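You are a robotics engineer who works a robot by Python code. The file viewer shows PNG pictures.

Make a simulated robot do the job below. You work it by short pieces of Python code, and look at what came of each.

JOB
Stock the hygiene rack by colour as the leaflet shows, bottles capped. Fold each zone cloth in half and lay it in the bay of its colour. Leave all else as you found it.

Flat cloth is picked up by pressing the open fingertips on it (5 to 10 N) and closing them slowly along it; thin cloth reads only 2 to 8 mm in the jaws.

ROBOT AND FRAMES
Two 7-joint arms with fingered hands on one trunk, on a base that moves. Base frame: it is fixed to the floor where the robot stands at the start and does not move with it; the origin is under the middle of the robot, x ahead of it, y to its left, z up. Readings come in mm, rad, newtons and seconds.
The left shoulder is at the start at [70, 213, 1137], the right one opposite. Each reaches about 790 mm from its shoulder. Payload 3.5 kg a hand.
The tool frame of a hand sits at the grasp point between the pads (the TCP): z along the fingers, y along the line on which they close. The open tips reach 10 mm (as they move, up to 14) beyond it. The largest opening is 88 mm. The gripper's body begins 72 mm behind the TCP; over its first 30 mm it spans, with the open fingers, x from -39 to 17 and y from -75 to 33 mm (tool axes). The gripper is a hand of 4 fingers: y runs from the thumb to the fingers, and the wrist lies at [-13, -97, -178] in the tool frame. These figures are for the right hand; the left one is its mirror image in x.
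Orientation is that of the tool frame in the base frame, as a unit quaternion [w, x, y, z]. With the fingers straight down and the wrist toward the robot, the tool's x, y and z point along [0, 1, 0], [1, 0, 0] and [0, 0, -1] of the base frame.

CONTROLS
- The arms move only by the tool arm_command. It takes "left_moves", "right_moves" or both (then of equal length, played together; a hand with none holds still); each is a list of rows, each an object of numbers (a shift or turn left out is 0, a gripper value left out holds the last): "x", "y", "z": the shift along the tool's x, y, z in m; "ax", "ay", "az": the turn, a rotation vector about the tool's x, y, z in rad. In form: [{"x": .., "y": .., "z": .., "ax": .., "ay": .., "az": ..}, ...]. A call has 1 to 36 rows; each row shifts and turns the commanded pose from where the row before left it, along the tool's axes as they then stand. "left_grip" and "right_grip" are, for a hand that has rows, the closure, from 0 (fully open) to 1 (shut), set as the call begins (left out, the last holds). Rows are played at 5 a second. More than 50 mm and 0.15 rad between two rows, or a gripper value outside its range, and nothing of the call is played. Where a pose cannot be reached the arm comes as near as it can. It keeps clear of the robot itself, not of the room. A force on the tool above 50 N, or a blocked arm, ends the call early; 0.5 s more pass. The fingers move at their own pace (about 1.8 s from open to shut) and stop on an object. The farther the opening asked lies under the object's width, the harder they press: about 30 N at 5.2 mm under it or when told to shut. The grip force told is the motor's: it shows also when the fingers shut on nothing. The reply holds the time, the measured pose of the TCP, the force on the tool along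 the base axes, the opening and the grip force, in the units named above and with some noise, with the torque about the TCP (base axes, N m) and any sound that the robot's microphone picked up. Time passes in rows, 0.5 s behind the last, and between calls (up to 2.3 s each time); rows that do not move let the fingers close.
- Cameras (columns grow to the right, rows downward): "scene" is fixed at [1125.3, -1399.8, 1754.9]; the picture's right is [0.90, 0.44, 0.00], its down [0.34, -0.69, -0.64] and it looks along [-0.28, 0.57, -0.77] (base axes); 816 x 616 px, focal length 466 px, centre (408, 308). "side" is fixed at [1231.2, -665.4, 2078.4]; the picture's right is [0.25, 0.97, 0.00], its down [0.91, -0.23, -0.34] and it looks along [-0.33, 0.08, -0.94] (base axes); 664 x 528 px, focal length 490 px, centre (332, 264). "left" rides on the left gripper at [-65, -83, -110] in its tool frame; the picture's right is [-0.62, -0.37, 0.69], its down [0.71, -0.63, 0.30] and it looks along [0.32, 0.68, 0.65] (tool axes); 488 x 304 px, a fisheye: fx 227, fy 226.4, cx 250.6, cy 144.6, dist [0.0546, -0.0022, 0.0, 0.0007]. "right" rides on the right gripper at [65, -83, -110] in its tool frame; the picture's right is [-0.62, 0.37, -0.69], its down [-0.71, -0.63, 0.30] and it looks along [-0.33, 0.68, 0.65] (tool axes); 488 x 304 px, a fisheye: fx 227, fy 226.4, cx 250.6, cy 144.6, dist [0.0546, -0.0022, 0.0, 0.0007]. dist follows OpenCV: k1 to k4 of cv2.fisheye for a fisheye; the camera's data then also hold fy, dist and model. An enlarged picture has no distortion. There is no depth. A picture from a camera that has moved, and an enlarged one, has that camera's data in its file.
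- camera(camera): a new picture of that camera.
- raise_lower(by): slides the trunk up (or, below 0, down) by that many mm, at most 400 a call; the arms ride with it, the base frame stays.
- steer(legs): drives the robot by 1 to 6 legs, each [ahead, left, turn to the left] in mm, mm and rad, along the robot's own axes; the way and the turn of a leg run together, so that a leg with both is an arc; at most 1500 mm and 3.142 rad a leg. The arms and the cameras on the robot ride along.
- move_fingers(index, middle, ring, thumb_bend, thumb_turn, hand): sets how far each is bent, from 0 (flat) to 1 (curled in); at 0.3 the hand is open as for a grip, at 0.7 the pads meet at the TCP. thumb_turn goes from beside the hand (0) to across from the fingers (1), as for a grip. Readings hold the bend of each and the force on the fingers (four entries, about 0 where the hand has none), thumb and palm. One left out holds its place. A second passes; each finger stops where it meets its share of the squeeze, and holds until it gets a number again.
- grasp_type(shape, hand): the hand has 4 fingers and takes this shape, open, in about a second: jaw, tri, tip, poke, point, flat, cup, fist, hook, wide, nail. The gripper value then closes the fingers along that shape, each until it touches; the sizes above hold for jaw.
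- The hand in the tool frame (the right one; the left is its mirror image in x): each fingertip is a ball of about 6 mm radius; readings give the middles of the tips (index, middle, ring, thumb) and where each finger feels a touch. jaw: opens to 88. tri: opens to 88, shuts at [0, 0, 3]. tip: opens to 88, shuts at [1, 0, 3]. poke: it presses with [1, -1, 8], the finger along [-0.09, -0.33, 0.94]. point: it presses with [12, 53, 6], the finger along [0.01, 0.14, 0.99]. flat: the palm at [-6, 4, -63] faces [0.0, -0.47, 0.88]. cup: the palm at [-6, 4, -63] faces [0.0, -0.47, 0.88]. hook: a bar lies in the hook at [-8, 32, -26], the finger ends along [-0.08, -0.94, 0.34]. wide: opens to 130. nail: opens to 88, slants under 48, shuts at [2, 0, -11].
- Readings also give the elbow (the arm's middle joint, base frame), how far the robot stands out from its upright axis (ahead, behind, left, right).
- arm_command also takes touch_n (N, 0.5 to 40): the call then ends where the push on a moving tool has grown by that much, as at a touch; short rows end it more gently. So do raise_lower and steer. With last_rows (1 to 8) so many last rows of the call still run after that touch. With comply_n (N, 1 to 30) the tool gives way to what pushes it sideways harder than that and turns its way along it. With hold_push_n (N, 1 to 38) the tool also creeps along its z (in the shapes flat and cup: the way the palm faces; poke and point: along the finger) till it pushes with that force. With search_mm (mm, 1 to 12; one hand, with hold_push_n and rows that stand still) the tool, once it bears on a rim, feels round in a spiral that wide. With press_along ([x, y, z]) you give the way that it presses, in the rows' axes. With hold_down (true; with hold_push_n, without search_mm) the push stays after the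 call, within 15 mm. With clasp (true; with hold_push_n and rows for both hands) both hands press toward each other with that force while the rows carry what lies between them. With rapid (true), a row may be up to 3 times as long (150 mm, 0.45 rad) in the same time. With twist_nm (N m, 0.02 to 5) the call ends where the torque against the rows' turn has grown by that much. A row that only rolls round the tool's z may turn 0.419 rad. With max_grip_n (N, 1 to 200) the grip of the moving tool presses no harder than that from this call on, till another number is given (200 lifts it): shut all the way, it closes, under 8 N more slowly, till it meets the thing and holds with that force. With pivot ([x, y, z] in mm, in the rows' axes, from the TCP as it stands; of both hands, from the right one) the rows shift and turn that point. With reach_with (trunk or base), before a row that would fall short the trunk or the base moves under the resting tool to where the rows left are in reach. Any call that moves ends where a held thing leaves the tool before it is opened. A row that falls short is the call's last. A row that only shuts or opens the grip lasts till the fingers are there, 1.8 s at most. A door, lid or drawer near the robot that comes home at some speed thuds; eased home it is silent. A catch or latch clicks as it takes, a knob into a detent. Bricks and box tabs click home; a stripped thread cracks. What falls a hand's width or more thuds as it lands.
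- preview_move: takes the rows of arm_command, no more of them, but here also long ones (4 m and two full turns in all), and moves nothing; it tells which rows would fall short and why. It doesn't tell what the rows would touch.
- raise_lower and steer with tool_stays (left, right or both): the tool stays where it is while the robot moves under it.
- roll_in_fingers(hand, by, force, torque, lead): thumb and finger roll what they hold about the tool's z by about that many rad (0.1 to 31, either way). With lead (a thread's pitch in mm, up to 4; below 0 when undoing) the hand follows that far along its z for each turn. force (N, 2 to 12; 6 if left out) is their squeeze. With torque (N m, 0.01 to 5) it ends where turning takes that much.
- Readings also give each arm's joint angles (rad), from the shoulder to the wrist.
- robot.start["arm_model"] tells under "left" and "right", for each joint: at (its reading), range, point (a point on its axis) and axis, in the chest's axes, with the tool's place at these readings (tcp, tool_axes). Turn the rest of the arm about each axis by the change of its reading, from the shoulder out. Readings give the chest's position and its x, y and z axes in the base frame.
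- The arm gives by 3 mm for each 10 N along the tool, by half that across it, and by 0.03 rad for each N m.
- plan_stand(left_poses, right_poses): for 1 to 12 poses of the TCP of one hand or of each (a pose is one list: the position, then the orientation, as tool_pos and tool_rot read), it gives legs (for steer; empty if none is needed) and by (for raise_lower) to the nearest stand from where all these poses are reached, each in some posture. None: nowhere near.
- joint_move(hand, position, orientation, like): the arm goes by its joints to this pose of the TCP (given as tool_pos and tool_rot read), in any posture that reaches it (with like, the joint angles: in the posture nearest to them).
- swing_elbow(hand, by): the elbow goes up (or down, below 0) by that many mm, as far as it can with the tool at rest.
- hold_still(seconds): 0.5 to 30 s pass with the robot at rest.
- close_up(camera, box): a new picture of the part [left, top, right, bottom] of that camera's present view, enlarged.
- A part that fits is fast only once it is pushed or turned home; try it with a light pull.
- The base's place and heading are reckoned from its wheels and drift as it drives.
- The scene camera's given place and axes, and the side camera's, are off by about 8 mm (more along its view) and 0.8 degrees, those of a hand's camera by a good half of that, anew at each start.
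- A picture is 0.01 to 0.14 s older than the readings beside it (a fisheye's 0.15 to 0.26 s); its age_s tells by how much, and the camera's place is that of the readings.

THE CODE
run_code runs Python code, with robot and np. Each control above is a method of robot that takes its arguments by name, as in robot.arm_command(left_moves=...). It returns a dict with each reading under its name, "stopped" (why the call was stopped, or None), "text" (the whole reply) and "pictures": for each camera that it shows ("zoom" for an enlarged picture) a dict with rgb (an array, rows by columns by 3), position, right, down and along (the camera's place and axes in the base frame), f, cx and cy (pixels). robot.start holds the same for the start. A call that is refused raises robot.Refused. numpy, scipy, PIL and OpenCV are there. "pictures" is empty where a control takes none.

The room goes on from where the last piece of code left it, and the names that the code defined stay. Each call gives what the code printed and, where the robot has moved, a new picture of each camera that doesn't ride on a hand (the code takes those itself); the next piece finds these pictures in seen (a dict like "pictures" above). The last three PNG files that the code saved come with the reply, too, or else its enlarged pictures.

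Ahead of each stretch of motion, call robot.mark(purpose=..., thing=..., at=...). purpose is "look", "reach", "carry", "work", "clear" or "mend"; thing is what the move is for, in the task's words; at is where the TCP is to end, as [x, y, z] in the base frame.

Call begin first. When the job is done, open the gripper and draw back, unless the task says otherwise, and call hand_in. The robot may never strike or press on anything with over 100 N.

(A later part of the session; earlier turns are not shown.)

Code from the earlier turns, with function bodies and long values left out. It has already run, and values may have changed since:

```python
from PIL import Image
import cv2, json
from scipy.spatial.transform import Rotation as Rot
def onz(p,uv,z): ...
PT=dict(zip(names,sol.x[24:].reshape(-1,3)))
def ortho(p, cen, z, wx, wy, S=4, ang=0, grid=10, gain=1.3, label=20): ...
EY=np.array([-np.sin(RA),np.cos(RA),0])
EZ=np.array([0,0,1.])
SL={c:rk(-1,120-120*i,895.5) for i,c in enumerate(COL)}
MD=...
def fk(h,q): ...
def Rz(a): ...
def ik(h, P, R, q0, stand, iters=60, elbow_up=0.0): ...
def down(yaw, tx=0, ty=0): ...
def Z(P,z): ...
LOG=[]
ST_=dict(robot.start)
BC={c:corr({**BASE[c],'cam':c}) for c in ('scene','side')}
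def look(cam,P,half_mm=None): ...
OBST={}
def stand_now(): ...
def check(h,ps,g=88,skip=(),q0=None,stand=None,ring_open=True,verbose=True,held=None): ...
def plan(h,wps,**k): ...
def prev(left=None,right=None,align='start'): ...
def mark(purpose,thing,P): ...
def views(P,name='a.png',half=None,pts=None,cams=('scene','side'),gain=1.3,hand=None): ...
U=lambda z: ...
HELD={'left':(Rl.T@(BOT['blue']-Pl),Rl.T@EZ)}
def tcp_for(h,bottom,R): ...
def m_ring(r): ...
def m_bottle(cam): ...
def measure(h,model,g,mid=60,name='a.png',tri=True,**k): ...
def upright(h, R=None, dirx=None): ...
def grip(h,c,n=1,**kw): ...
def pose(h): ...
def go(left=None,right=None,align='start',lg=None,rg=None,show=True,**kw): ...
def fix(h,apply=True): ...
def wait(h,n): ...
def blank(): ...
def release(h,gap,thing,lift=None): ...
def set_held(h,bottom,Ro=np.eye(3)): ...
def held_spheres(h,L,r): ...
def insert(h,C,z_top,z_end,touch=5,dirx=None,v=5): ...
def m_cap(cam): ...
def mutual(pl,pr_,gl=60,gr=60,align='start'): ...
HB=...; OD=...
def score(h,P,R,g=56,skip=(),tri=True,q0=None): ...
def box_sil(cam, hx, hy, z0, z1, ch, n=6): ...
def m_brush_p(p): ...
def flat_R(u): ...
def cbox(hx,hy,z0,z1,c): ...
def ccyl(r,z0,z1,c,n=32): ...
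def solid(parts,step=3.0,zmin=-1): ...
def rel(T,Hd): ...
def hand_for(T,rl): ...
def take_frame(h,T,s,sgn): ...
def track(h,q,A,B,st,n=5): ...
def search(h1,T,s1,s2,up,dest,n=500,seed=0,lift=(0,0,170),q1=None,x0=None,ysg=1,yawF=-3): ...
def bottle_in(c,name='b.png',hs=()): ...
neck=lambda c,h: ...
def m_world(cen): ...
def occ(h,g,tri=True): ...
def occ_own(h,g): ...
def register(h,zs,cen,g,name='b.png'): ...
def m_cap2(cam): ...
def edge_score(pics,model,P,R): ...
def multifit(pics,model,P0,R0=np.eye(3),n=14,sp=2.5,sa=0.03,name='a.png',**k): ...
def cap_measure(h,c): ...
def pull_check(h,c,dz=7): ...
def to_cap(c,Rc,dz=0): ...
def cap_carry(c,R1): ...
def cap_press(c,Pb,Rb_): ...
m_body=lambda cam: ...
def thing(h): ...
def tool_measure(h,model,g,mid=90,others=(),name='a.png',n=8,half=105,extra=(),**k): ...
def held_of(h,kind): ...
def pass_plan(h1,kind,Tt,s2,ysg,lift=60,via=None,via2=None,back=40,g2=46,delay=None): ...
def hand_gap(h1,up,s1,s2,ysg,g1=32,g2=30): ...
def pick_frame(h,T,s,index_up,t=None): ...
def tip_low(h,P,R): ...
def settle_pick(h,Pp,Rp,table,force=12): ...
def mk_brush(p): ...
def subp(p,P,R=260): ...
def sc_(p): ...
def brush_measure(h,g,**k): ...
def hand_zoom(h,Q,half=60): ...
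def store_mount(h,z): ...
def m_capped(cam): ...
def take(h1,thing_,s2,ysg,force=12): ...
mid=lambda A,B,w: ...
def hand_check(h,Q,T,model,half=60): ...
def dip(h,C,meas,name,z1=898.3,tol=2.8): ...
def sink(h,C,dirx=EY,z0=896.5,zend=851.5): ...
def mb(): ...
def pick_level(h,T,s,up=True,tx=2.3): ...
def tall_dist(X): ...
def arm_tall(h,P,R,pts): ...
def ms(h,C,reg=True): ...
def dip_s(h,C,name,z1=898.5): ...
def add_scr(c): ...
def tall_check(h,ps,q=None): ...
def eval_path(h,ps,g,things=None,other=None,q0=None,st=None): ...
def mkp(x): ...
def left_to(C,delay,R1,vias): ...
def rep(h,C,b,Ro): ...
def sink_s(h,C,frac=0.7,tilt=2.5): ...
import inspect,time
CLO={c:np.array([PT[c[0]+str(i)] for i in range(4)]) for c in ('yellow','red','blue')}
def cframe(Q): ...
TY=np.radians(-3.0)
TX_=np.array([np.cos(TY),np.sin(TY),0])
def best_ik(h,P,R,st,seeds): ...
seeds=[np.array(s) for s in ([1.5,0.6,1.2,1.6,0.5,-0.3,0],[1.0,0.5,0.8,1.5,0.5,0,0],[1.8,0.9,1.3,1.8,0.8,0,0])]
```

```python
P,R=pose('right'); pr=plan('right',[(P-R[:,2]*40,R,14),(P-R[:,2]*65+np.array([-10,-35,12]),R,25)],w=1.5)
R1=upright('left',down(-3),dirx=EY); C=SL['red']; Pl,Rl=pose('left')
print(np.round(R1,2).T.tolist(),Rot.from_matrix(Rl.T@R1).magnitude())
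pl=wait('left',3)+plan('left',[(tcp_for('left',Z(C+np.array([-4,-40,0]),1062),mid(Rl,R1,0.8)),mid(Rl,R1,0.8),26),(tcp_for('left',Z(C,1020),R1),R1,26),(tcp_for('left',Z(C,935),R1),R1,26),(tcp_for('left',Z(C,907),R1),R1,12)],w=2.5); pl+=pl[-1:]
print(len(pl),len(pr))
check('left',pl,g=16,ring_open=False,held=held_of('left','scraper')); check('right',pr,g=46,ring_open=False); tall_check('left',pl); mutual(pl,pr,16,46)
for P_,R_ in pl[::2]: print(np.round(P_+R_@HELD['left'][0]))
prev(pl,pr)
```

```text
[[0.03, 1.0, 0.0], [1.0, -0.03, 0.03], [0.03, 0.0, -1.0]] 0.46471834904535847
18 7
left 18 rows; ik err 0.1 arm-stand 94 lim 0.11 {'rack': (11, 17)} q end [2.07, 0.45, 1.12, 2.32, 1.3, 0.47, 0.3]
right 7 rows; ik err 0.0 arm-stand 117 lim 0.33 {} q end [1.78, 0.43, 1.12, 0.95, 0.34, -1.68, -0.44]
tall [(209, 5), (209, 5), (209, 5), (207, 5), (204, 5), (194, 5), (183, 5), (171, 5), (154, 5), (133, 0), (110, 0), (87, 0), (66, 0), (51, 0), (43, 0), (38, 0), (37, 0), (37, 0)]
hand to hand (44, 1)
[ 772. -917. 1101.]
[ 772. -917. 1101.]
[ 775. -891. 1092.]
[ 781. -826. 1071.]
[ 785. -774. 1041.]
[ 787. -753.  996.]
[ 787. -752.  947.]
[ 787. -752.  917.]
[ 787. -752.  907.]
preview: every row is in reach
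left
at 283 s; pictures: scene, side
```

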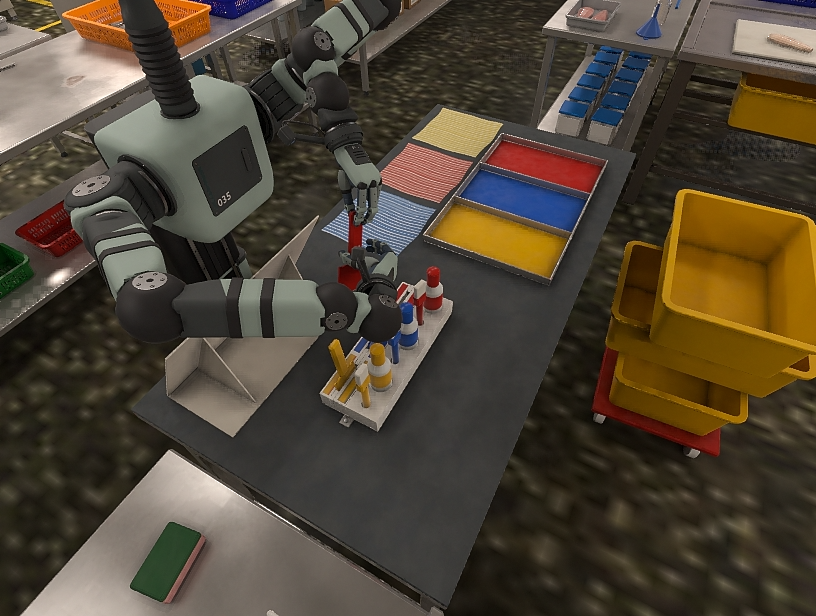

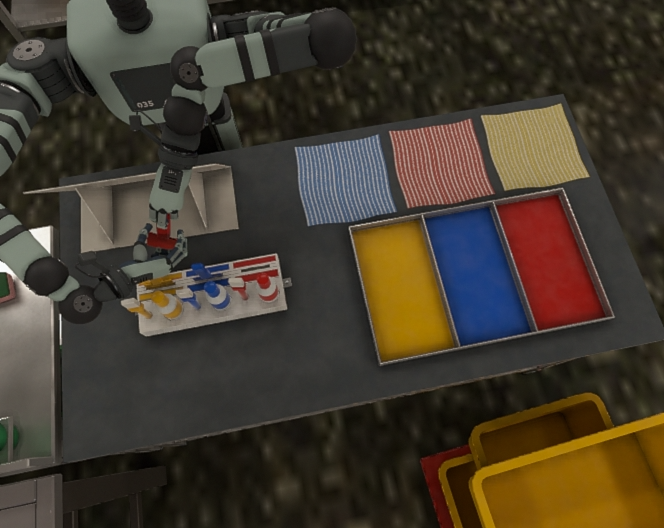

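```python
mark('carry','red scraper',tcp_for('left',Z(C,854),R1))
r=go(left=pl,right=pr)
b,Ro=ms('left',C); rep('left',C,b,Ro)
```

```text
t 287.1 stopped: None {}
   left at [ 787.5 -752.2 1053.1] off [ 0.3 -0.1 -0.8] 0.48 deg F [0.2, -0.6, -0.4] gap 8.4 ff [7.3, 6.5, 0.0, 0.0, 13.7, 0.1] elbow [ 667.7 -560.8 1421.1] q [2.206, 0.377, 0.953, 2.344, 1.129, 0.461, 0.326]
   right at [ 824.  -948.4 1206. ] off [ 1.  -0.  -0.6] 0.05 deg F [-0.8, 1.1, -0.7] gap 46.4 ff [0.0, 0.0, 0.0, 0.0, 0.1, 0.0] elbow [  673.5 -1171.2  1314.7] q [1.787, 0.421, 1.115, 0.935, 0.417, -1.688, -0.518]
fit [ 786.7 -751.5  895.1] axis [0.0064, -0.0051, 1.0] n [375, 154] inl 0.86 sd [0.11, 0.07, 0.21, 0.13, 0.2, 0.09]
   camera moved [-2.   1.1  0.2] deg [-0.29, -0.37, -0.34]
[(np.float64(60.1), [790.4, -755.7, 906.8]), (np.float64(60.0), [790.4, -755.6, 906.8]), (np.float64(60.0), [790.4, -755.7, 906.8]), (np.float64(60.0), [790.4, -755.7, 906.8])]
fit [ 790.4 -755.7  906.8] axis [-0.0317, 0.0234, 0.9992] n [43, 59, 78] inl 0.81 sd [0.07, 0.17, 0.14, 0.16, 0.12, 0.26]
   vs expected [ 3.3 -3.   0. ] turned deg [-1.2 -1.7 -0.2] x [-0.059, -0.998, 0.021]
  == off centre 3.8 -3.2 z 906.8 yaw 0.3 lean [-0.033, 0.022] [[-7.1, 8.3, 3.4], [7.7, 8.7, 3.2], [21.2, -2.5, -56.0], [1.1, -12.3, 2.4]] [7.3, 6.5, 0.0, 0.0, 13.7, 0.1] [0.69, 0.68, 1.0, 0.65, 1.0]
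at 287 s; pictures: scene, side, b.png, v.png, a.png
```

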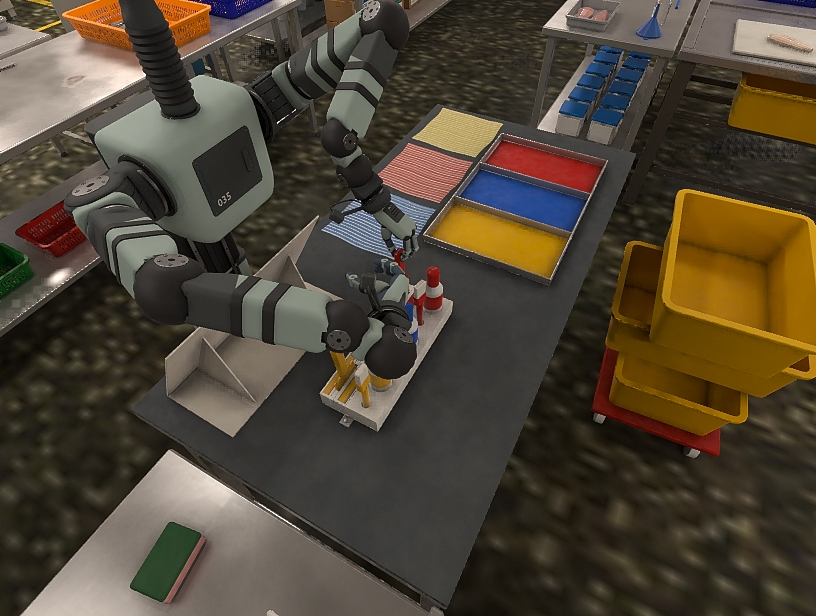

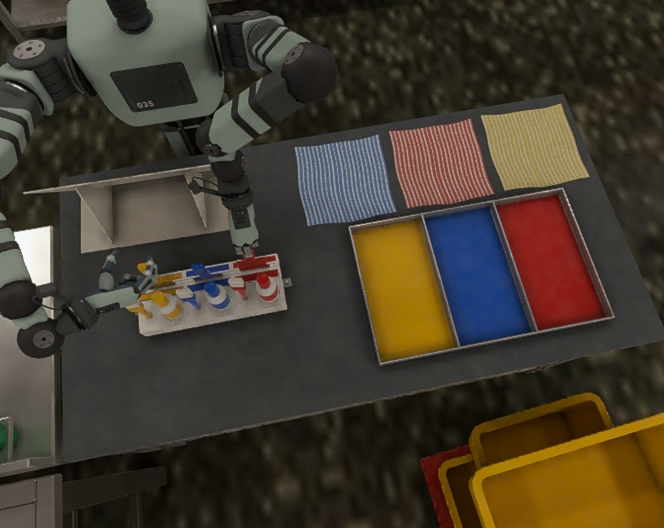

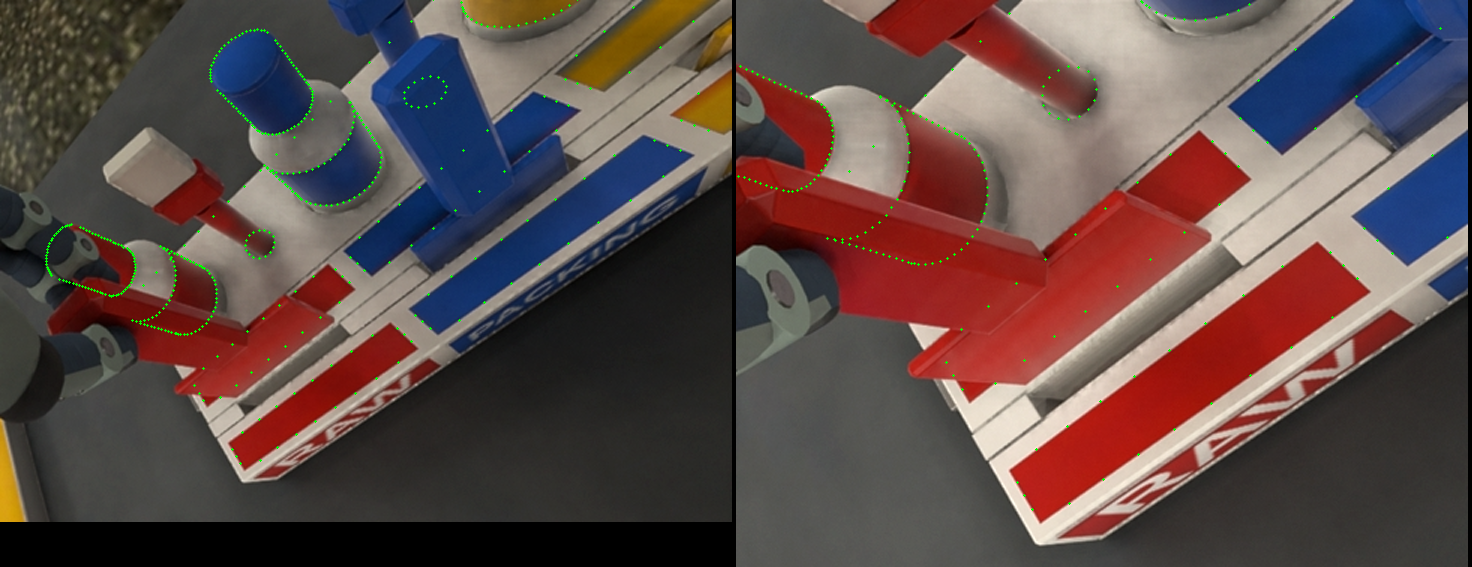

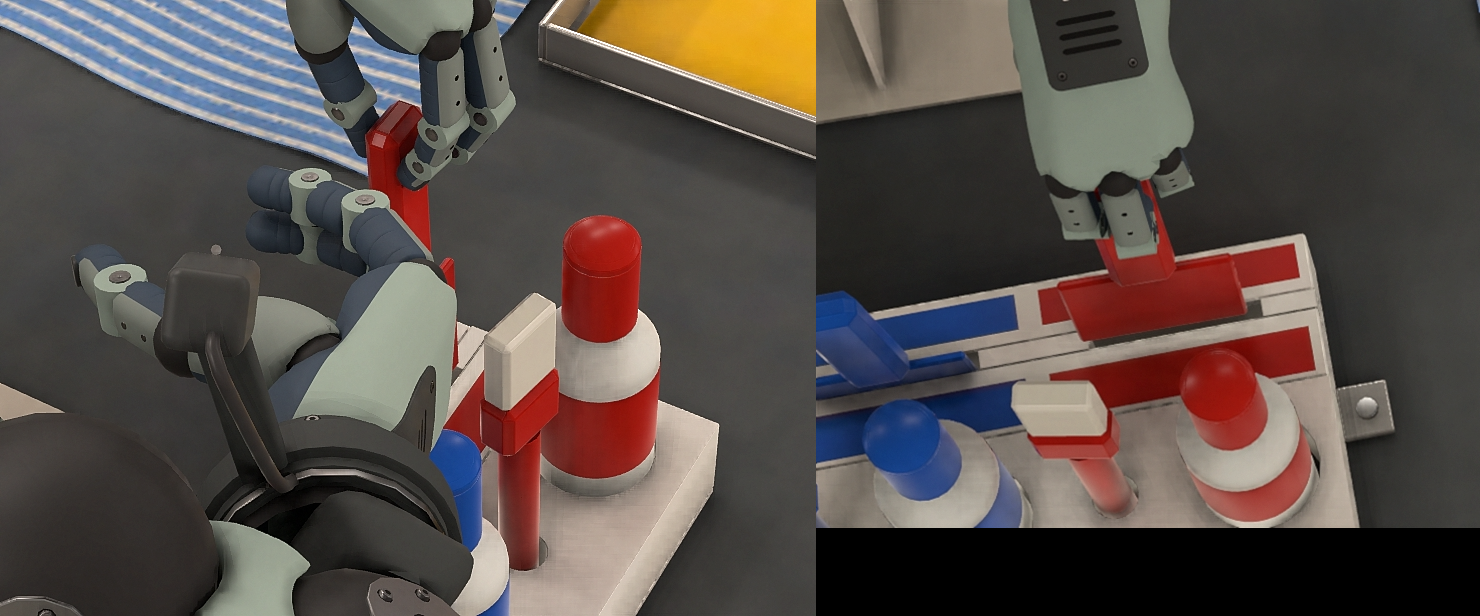

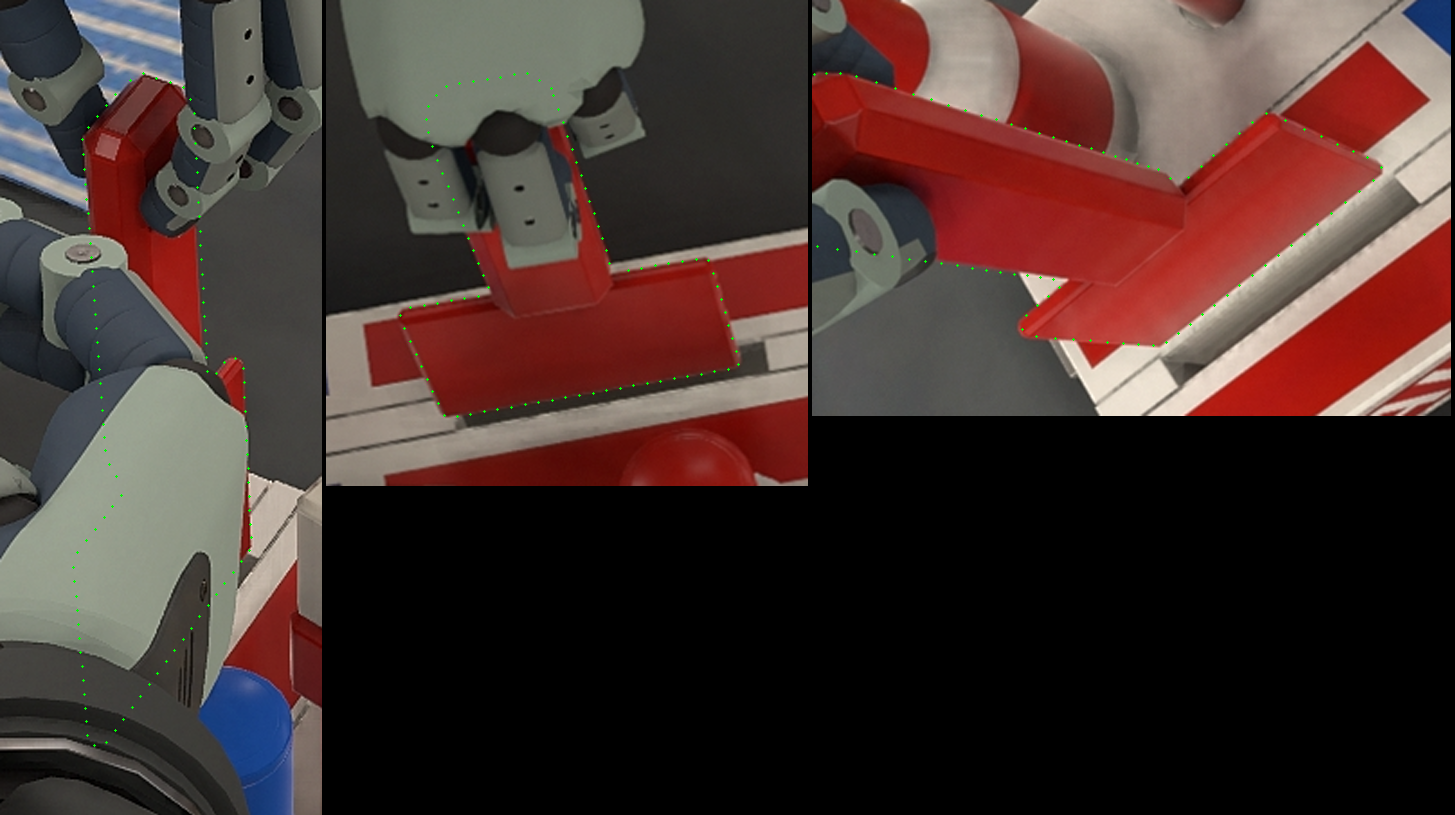

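```python
ok=dip_s('left',C,'red scraper'); print(ok,ST_['left_fingertips'],ST_['left_finger forces'])
```

```text
t 287.9 stopped: None {}
   left at [ 788.2 -752.2 1045.1] off [-0.7  0.1  0.5] 0.29 deg F [-0.3, 0.3, 0.3] gap 8.4 ff [7.2, 6.4, 0.0, 0.0, 13.6, 0.0] elbow [ 673.2 -569.4 1418.9] q [2.189, 0.347, 0.948, 2.307, 1.133, 0.424, 0.316]
fit [ 786.9 -750.9  894. ] axis [0.0066, -0.007, 1.0] n [339, 130] inl 0.89 sd [0.1, 0.08, 0.21, 0.15, 0.21, 0.11]
   camera moved [-2.   0.6  1.5] deg [-0.4, -0.38, -0.13]
[(np.float64(53.8), [786.3, -752.9, 899.4]), (np.float64(50.2), [785.4, -752.5, 898.5]), (np.float64(50.0), [785.4, -752.5, 898.5]), (np.float64(49.3), [784.3, -753.3, 894.9])]
fit [ 786.3 -753.1  899.7] axis [0.0043, 0.0064, 1.0] n [34, 55, 72] inl 0.78 sd [0.07, 0.17, 0.16, 0.18, 0.14, 0.27]
   vs expected [-0.4 -1.1  1. ] turned deg [-0.4  0.3  0.1] x [-0.053, -0.999, 0.007]
off centre -0.46390613994728885 -0.8758131261006499 yaw -0.11694599677543818
True [[-7.1, 8.3, 3.4], [7.7, 8.7, 3.2], [21.2, -2.5, -56.0], [1.1, -12.3, 2.4]] [7.2, 6.4, 0.0, 0.0, 13.6, 0.0]
at 288 s; pictures: scene, side, b.png, v.png, a.png
```

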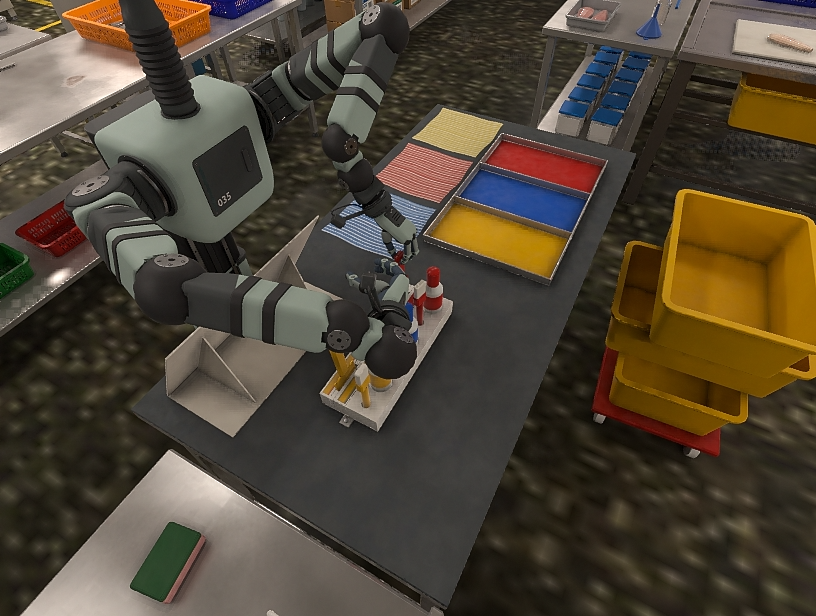

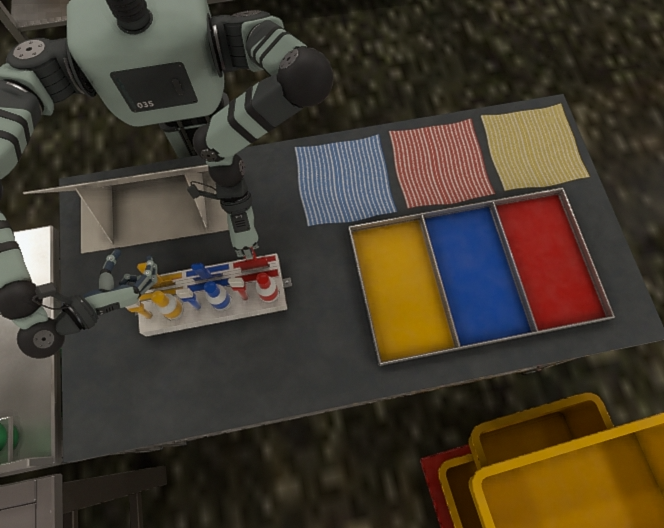

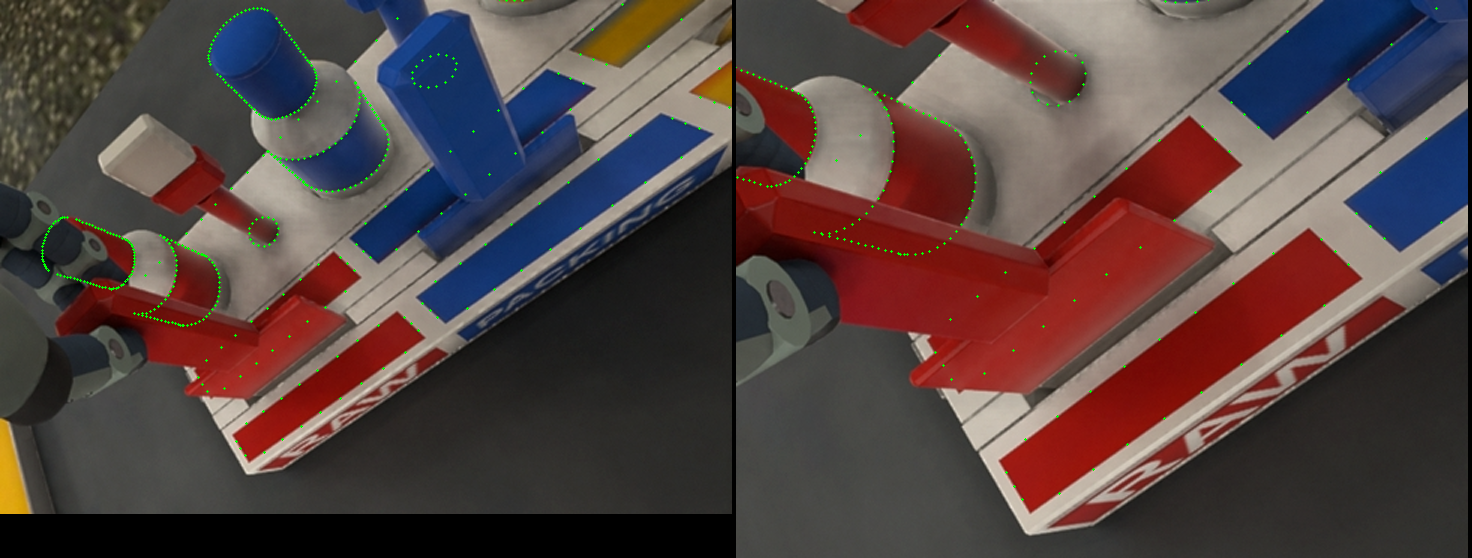

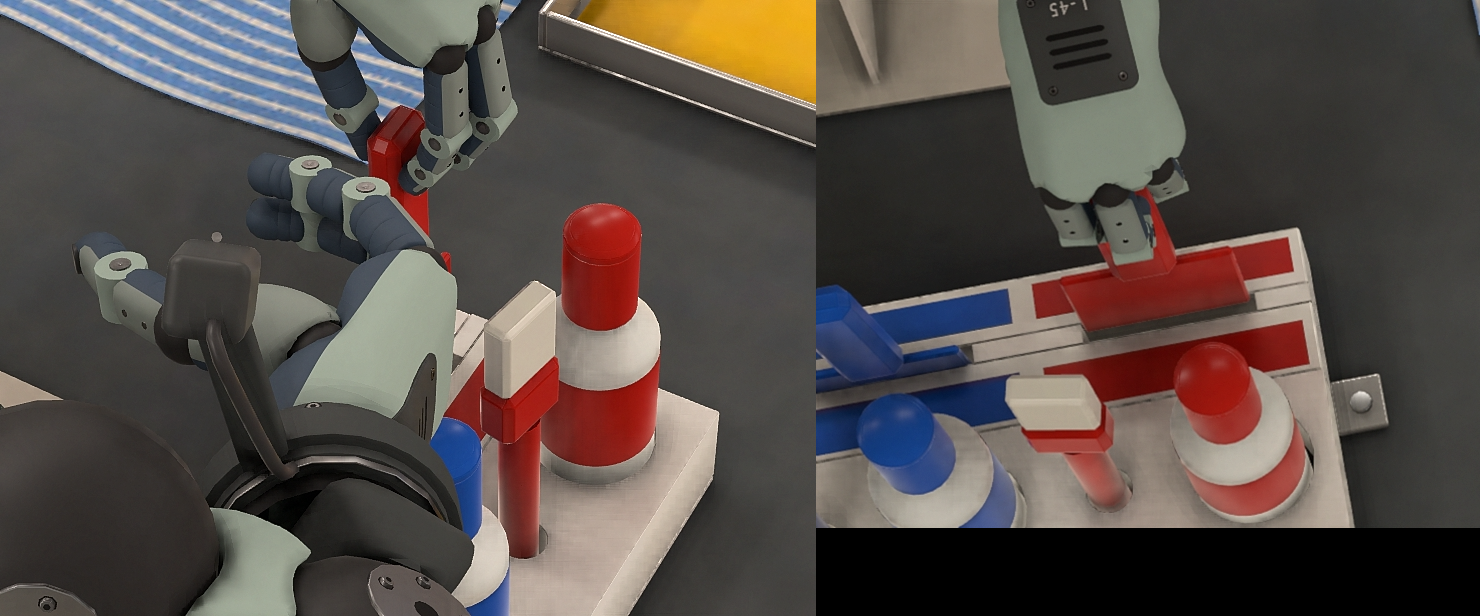

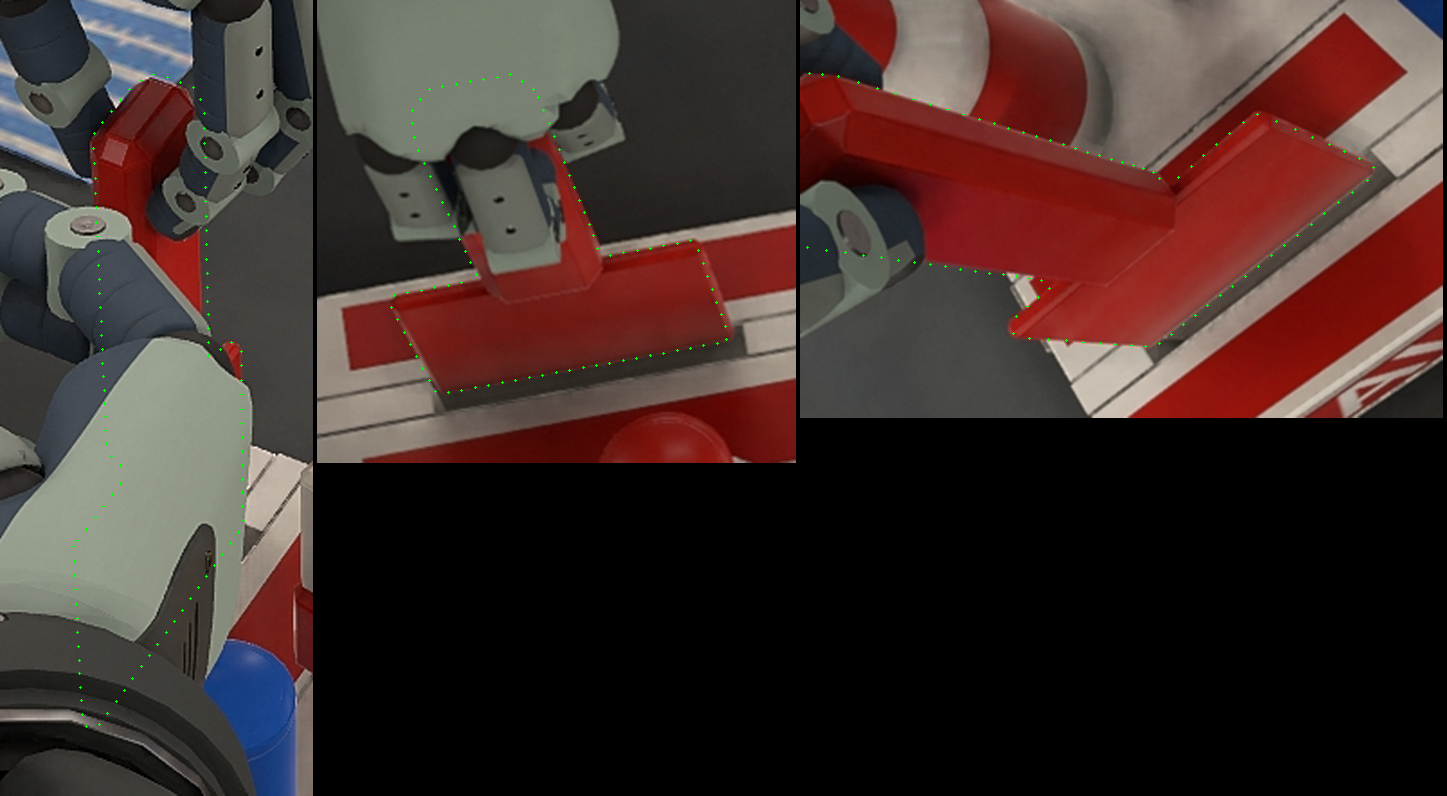

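```python
r=sink('left',C)
for g in (30,38,46): check('left',[pose('left')],g=g,ring_open=False)
```

```text
t 290.9 stopped: stopped in row 12 (left hand): the force on the tool changed by as much as was asked; the commanded pose now lies on the row's line, as far along as the tool got {'stopped in row 12 (left hand)': "the force on the tool changed by as much as was asked; the commanded pose now lies on the row's line, as far along as the tool got"}
   left at [ 789.1 -752.3 1001.8] off [ 1.  -0.   4.8] 0.35 deg F [-0.1, -0.5, 2.0] gap 8.5 ff [7.4, 7.1, 0.1, 0.0, 14.5, 0.1] elbow [ 690.4 -583.  1389.8] q [2.072, 0.304, 0.874, 2.258, 1.087, 0.555, 0.311]
bottom [ 787.6 -753.1  856.4]
left 1 rows; ik err 0.0 arm-stand 68 lim 0.26 {'bottle red': (21, 0), 'brush red': (19, 0)} q end [2.07, 0.3, 0.88, 2.25, 1.08, 0.55, 0.3]
left 1 rows; ik err 0.0 arm-stand 68 lim 0.26 {'bottle red': (18, 0), 'brush red': (18, 0)} q end [2.07, 0.3, 0.88, 2.25, 1.08, 0.55, 0.3]
left 1 rows; ik err 0.0 arm-stand 68 lim 0.26 {'bottle red': (15, 0), 'brush red': (16, 0)} q end [2.07, 0.3, 0.88, 2.25, 1.08, 0.55, 0.3]
at 291 s; pictures: scene, side
```

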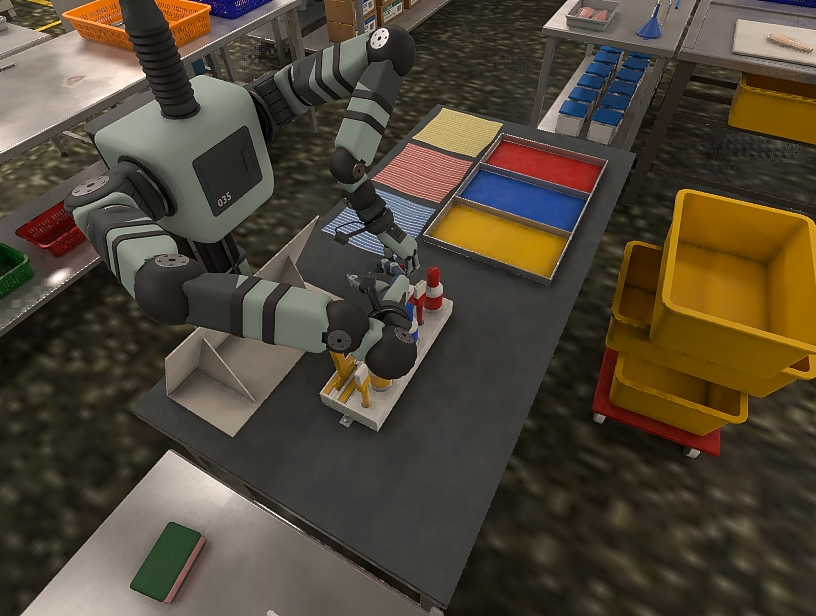

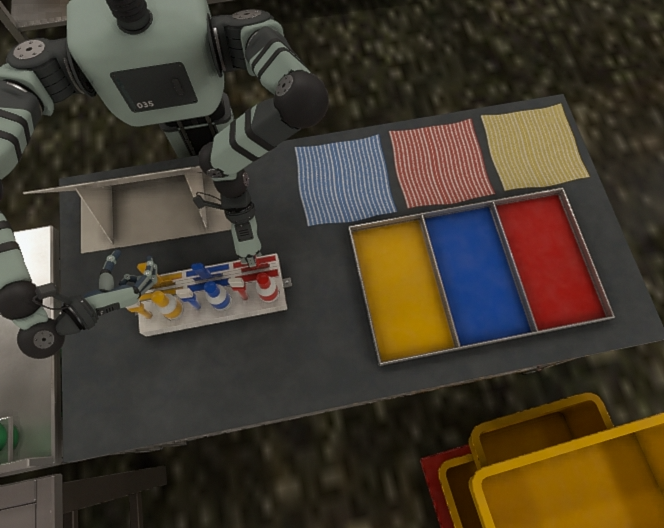

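```python
release('left',46,'red scraper'); add_scr('red')
P,R=pose('left'); R2=Rz(np.radians(-14))@R
pl=plan('left',[(P+U(30),R,14),(P+np.array([8,14,78]),R2,28)],w=1.5)
check('left',pl,g=46,ring_open=False,skip=('scraper red',)); mark('clear','red scraper',pl[-1][0]); go(left=pl)
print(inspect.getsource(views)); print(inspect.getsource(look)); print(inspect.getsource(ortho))
views(np.array([810,-830,930.]),'rack',190)
```

```text
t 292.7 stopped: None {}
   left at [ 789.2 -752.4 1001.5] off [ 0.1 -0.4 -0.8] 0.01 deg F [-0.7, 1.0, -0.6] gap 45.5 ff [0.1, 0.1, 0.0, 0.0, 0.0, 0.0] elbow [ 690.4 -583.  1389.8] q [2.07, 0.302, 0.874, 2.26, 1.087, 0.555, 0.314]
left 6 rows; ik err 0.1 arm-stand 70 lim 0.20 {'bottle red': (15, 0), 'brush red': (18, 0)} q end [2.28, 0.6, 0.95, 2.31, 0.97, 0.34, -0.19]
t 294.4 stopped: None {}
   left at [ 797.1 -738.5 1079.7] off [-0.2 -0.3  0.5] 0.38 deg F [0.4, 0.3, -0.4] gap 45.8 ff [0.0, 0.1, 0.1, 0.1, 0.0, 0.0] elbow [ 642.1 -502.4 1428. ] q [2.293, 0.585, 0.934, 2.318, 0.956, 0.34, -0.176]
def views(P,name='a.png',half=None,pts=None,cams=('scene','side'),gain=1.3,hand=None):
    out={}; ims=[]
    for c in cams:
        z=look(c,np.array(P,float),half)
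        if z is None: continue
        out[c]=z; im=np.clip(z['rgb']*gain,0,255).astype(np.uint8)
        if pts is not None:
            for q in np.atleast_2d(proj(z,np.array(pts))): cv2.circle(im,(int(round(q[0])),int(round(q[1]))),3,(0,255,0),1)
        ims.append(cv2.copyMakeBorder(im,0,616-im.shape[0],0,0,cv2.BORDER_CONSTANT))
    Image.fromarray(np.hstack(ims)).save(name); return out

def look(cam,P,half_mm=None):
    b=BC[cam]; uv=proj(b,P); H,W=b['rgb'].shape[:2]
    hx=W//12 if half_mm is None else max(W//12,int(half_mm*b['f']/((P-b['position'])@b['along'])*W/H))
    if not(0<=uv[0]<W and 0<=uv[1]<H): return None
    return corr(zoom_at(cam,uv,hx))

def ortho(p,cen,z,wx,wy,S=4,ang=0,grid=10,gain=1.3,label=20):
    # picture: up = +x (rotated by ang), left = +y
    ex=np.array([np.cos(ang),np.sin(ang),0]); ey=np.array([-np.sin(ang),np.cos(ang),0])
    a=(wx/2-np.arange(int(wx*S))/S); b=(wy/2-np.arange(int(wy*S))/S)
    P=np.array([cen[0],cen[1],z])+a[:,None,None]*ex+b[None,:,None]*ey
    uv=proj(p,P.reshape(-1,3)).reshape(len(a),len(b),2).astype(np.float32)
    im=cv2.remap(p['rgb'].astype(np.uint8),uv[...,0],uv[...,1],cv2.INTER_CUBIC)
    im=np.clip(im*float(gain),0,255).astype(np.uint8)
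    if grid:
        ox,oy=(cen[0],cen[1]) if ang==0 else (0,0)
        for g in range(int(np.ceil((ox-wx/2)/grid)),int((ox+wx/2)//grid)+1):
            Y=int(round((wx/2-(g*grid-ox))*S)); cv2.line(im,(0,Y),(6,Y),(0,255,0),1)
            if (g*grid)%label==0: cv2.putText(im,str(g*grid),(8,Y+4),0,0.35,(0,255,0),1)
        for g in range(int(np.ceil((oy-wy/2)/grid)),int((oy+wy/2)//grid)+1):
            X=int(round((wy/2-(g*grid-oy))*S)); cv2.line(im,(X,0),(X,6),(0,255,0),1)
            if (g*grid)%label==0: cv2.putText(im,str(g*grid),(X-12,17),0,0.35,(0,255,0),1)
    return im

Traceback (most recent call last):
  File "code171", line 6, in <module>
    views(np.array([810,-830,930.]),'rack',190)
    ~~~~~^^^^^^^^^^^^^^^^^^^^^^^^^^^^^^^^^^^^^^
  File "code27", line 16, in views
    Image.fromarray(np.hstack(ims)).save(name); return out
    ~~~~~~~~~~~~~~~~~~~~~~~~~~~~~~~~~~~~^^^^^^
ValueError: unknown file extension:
at 294 s; pictures: scene, side, 993_zoom.png, 994_zoom.png
```

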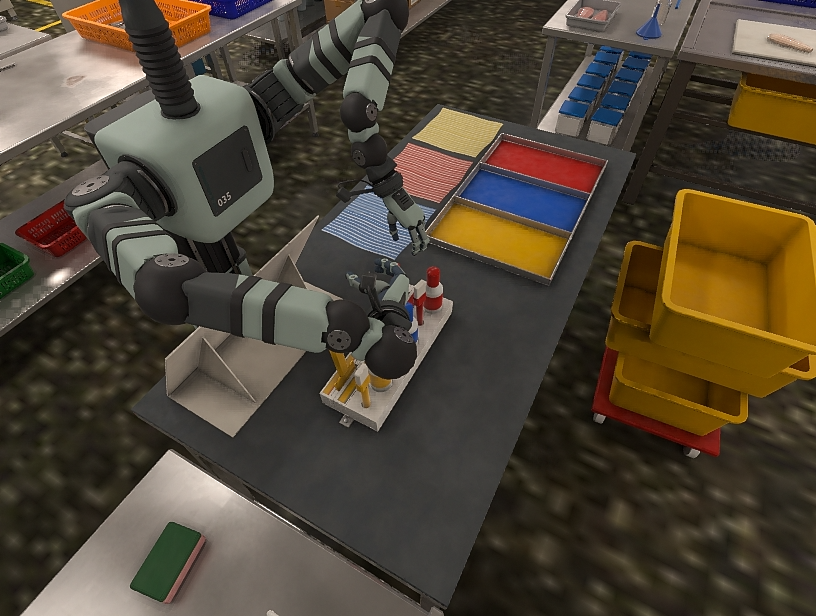

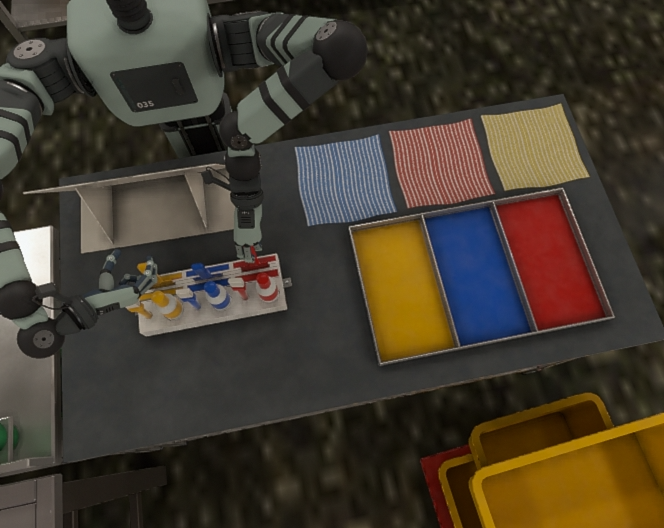

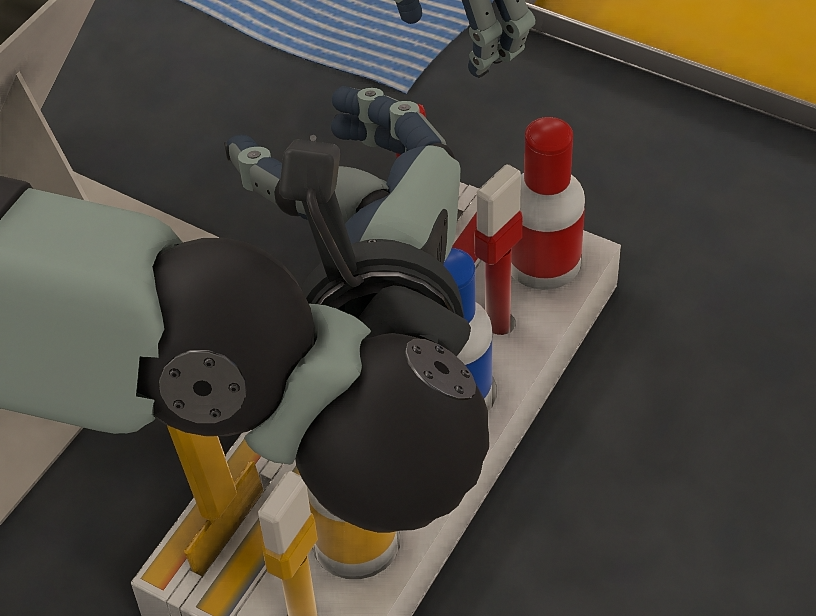

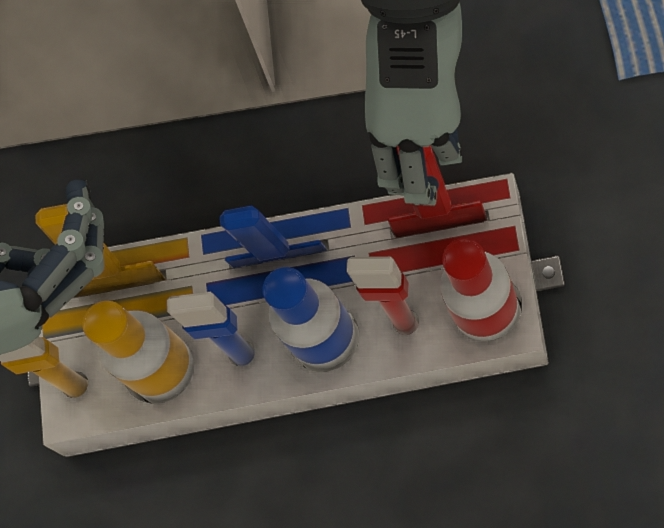

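```python
import os,glob
print(sorted(glob.glob('*.png'))[:80])
ims=[np.clip(robot.camera(camera=h)['pictures'][h]['rgb']*1.2,0,255).astype(np.uint8) for h in ('left','right')]
Image.fromarray(cv2.resize(np.hstack(ims),None,fx=1.6,fy=1.6,interpolation=cv2.INTER_CUBIC)).save('a.png')
z=look('side',np.array([569,-458,852.]),170); z2=look('scene',np.array([569,-458,852.]),170)
Image.fromarray(np.hstack([ortho(z,(569,-458),852,310,310,S=2.6),ortho(z2,(569,-458),852,310,310,S=2.6)])).save('b.png')
Image.fromarray(np.clip(z2['rgb']*1.3,0,255).astype(np.uint8)).save('v.png')
```

```text
['a.png', 'b.png', 'c.png', 'v.png']
at 294 s; pictures: a.png, b.png, v.png
```

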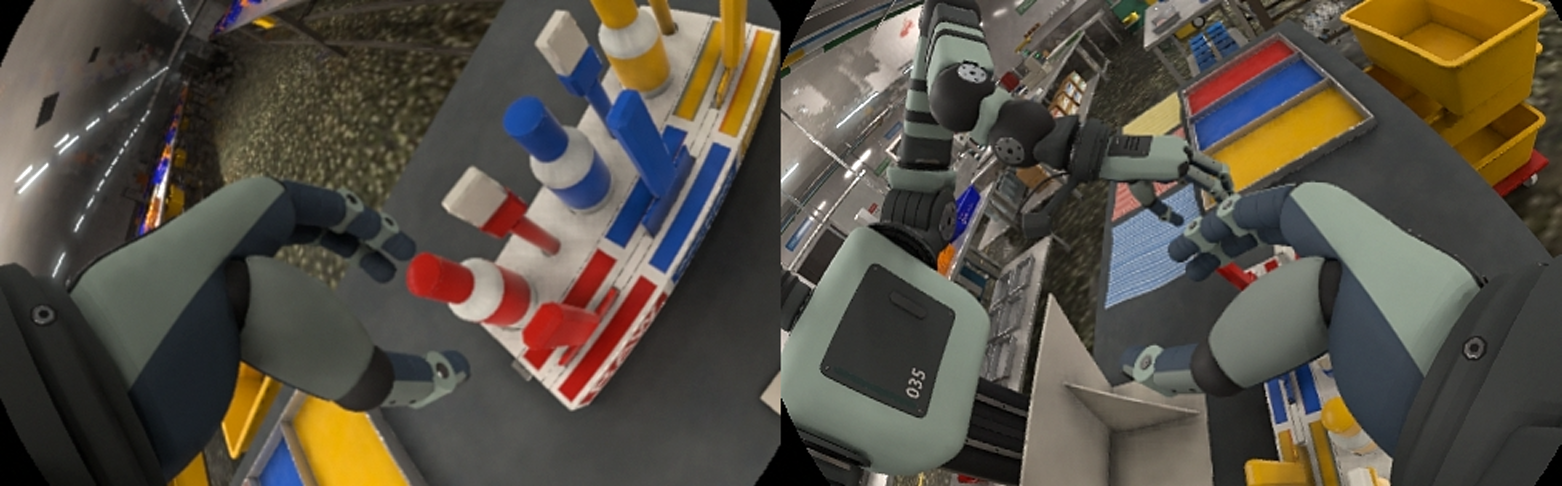

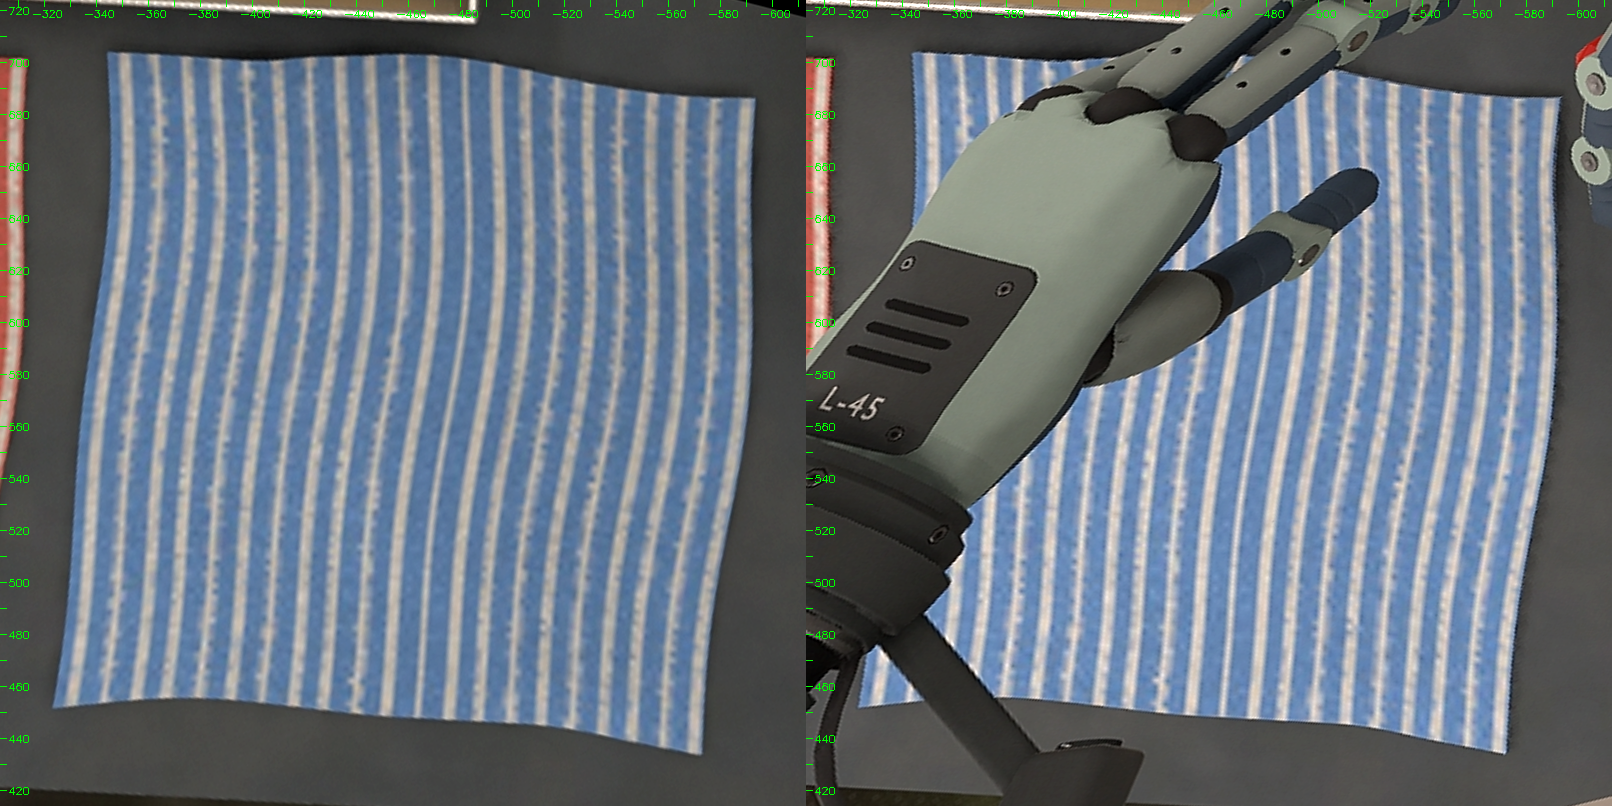

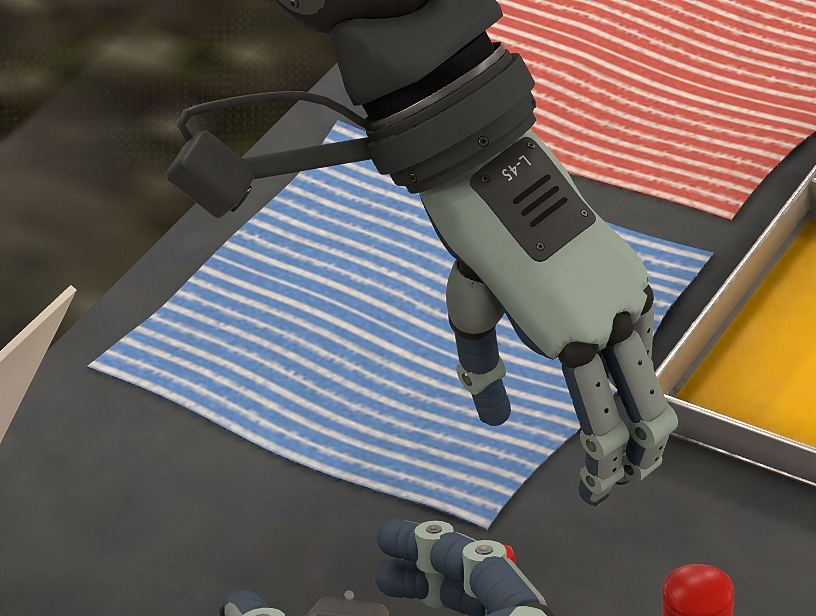

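```python
for h in ('left','right'):
    T={}
    for r in LOG:
        if h+'_fingertips' in r and max(r[h+'_finger forces'])<0.4 and r[h+'_bend'][2]>0.95:
            T.setdefault(int(round(r[h+'_finger_gap']/2)*2),[]).append(np.array(r[h+'_fingertips'])[[0,1,3]])
    for g in sorted(T): print(h,g,len(T[g]),np.round(np.median(T[g],0),1).tolist())
b=BC['scene']
for uv in ((0,168),(130,98),(262,20),(350,-5)):
    print(uv,np.round(onz(b,np.array(uv,float),880)))
```

```text
left 6 1 [[-8.2, 8.5, 3.3], [7.5, 6.8, 2.6], [-0.1, -9.1, 1.4]]
left 26 1 [[-7.9, 14.2, 2.0], [10.4, 18.3, 3.3], [-0.4, -19.8, 2.4]]
left 46 1 [[-7.1, 28.4, 3.0], [7.5, 29.6, 2.9], [0.8, -30.5, 1.3]]
right 36 1 [[7.7, 26.3, 3.4], [-7.0, 25.3, 3.2], [0.2, -27.6, 3.2]]
right 50 1 [[8.1, 30.7, 4.0], [-7.0, 30.5, 4.7], [0.4, -32.5, 3.0]]
(0, 168) [-685. -779.  880.]
(130, 98) [-656. -246.  880.]
(262, 20) [-668.  627.  880.]
(350, -5) [-440. 1114.  880.]
at 294 s; pictures: none, as the robot has not moved
```

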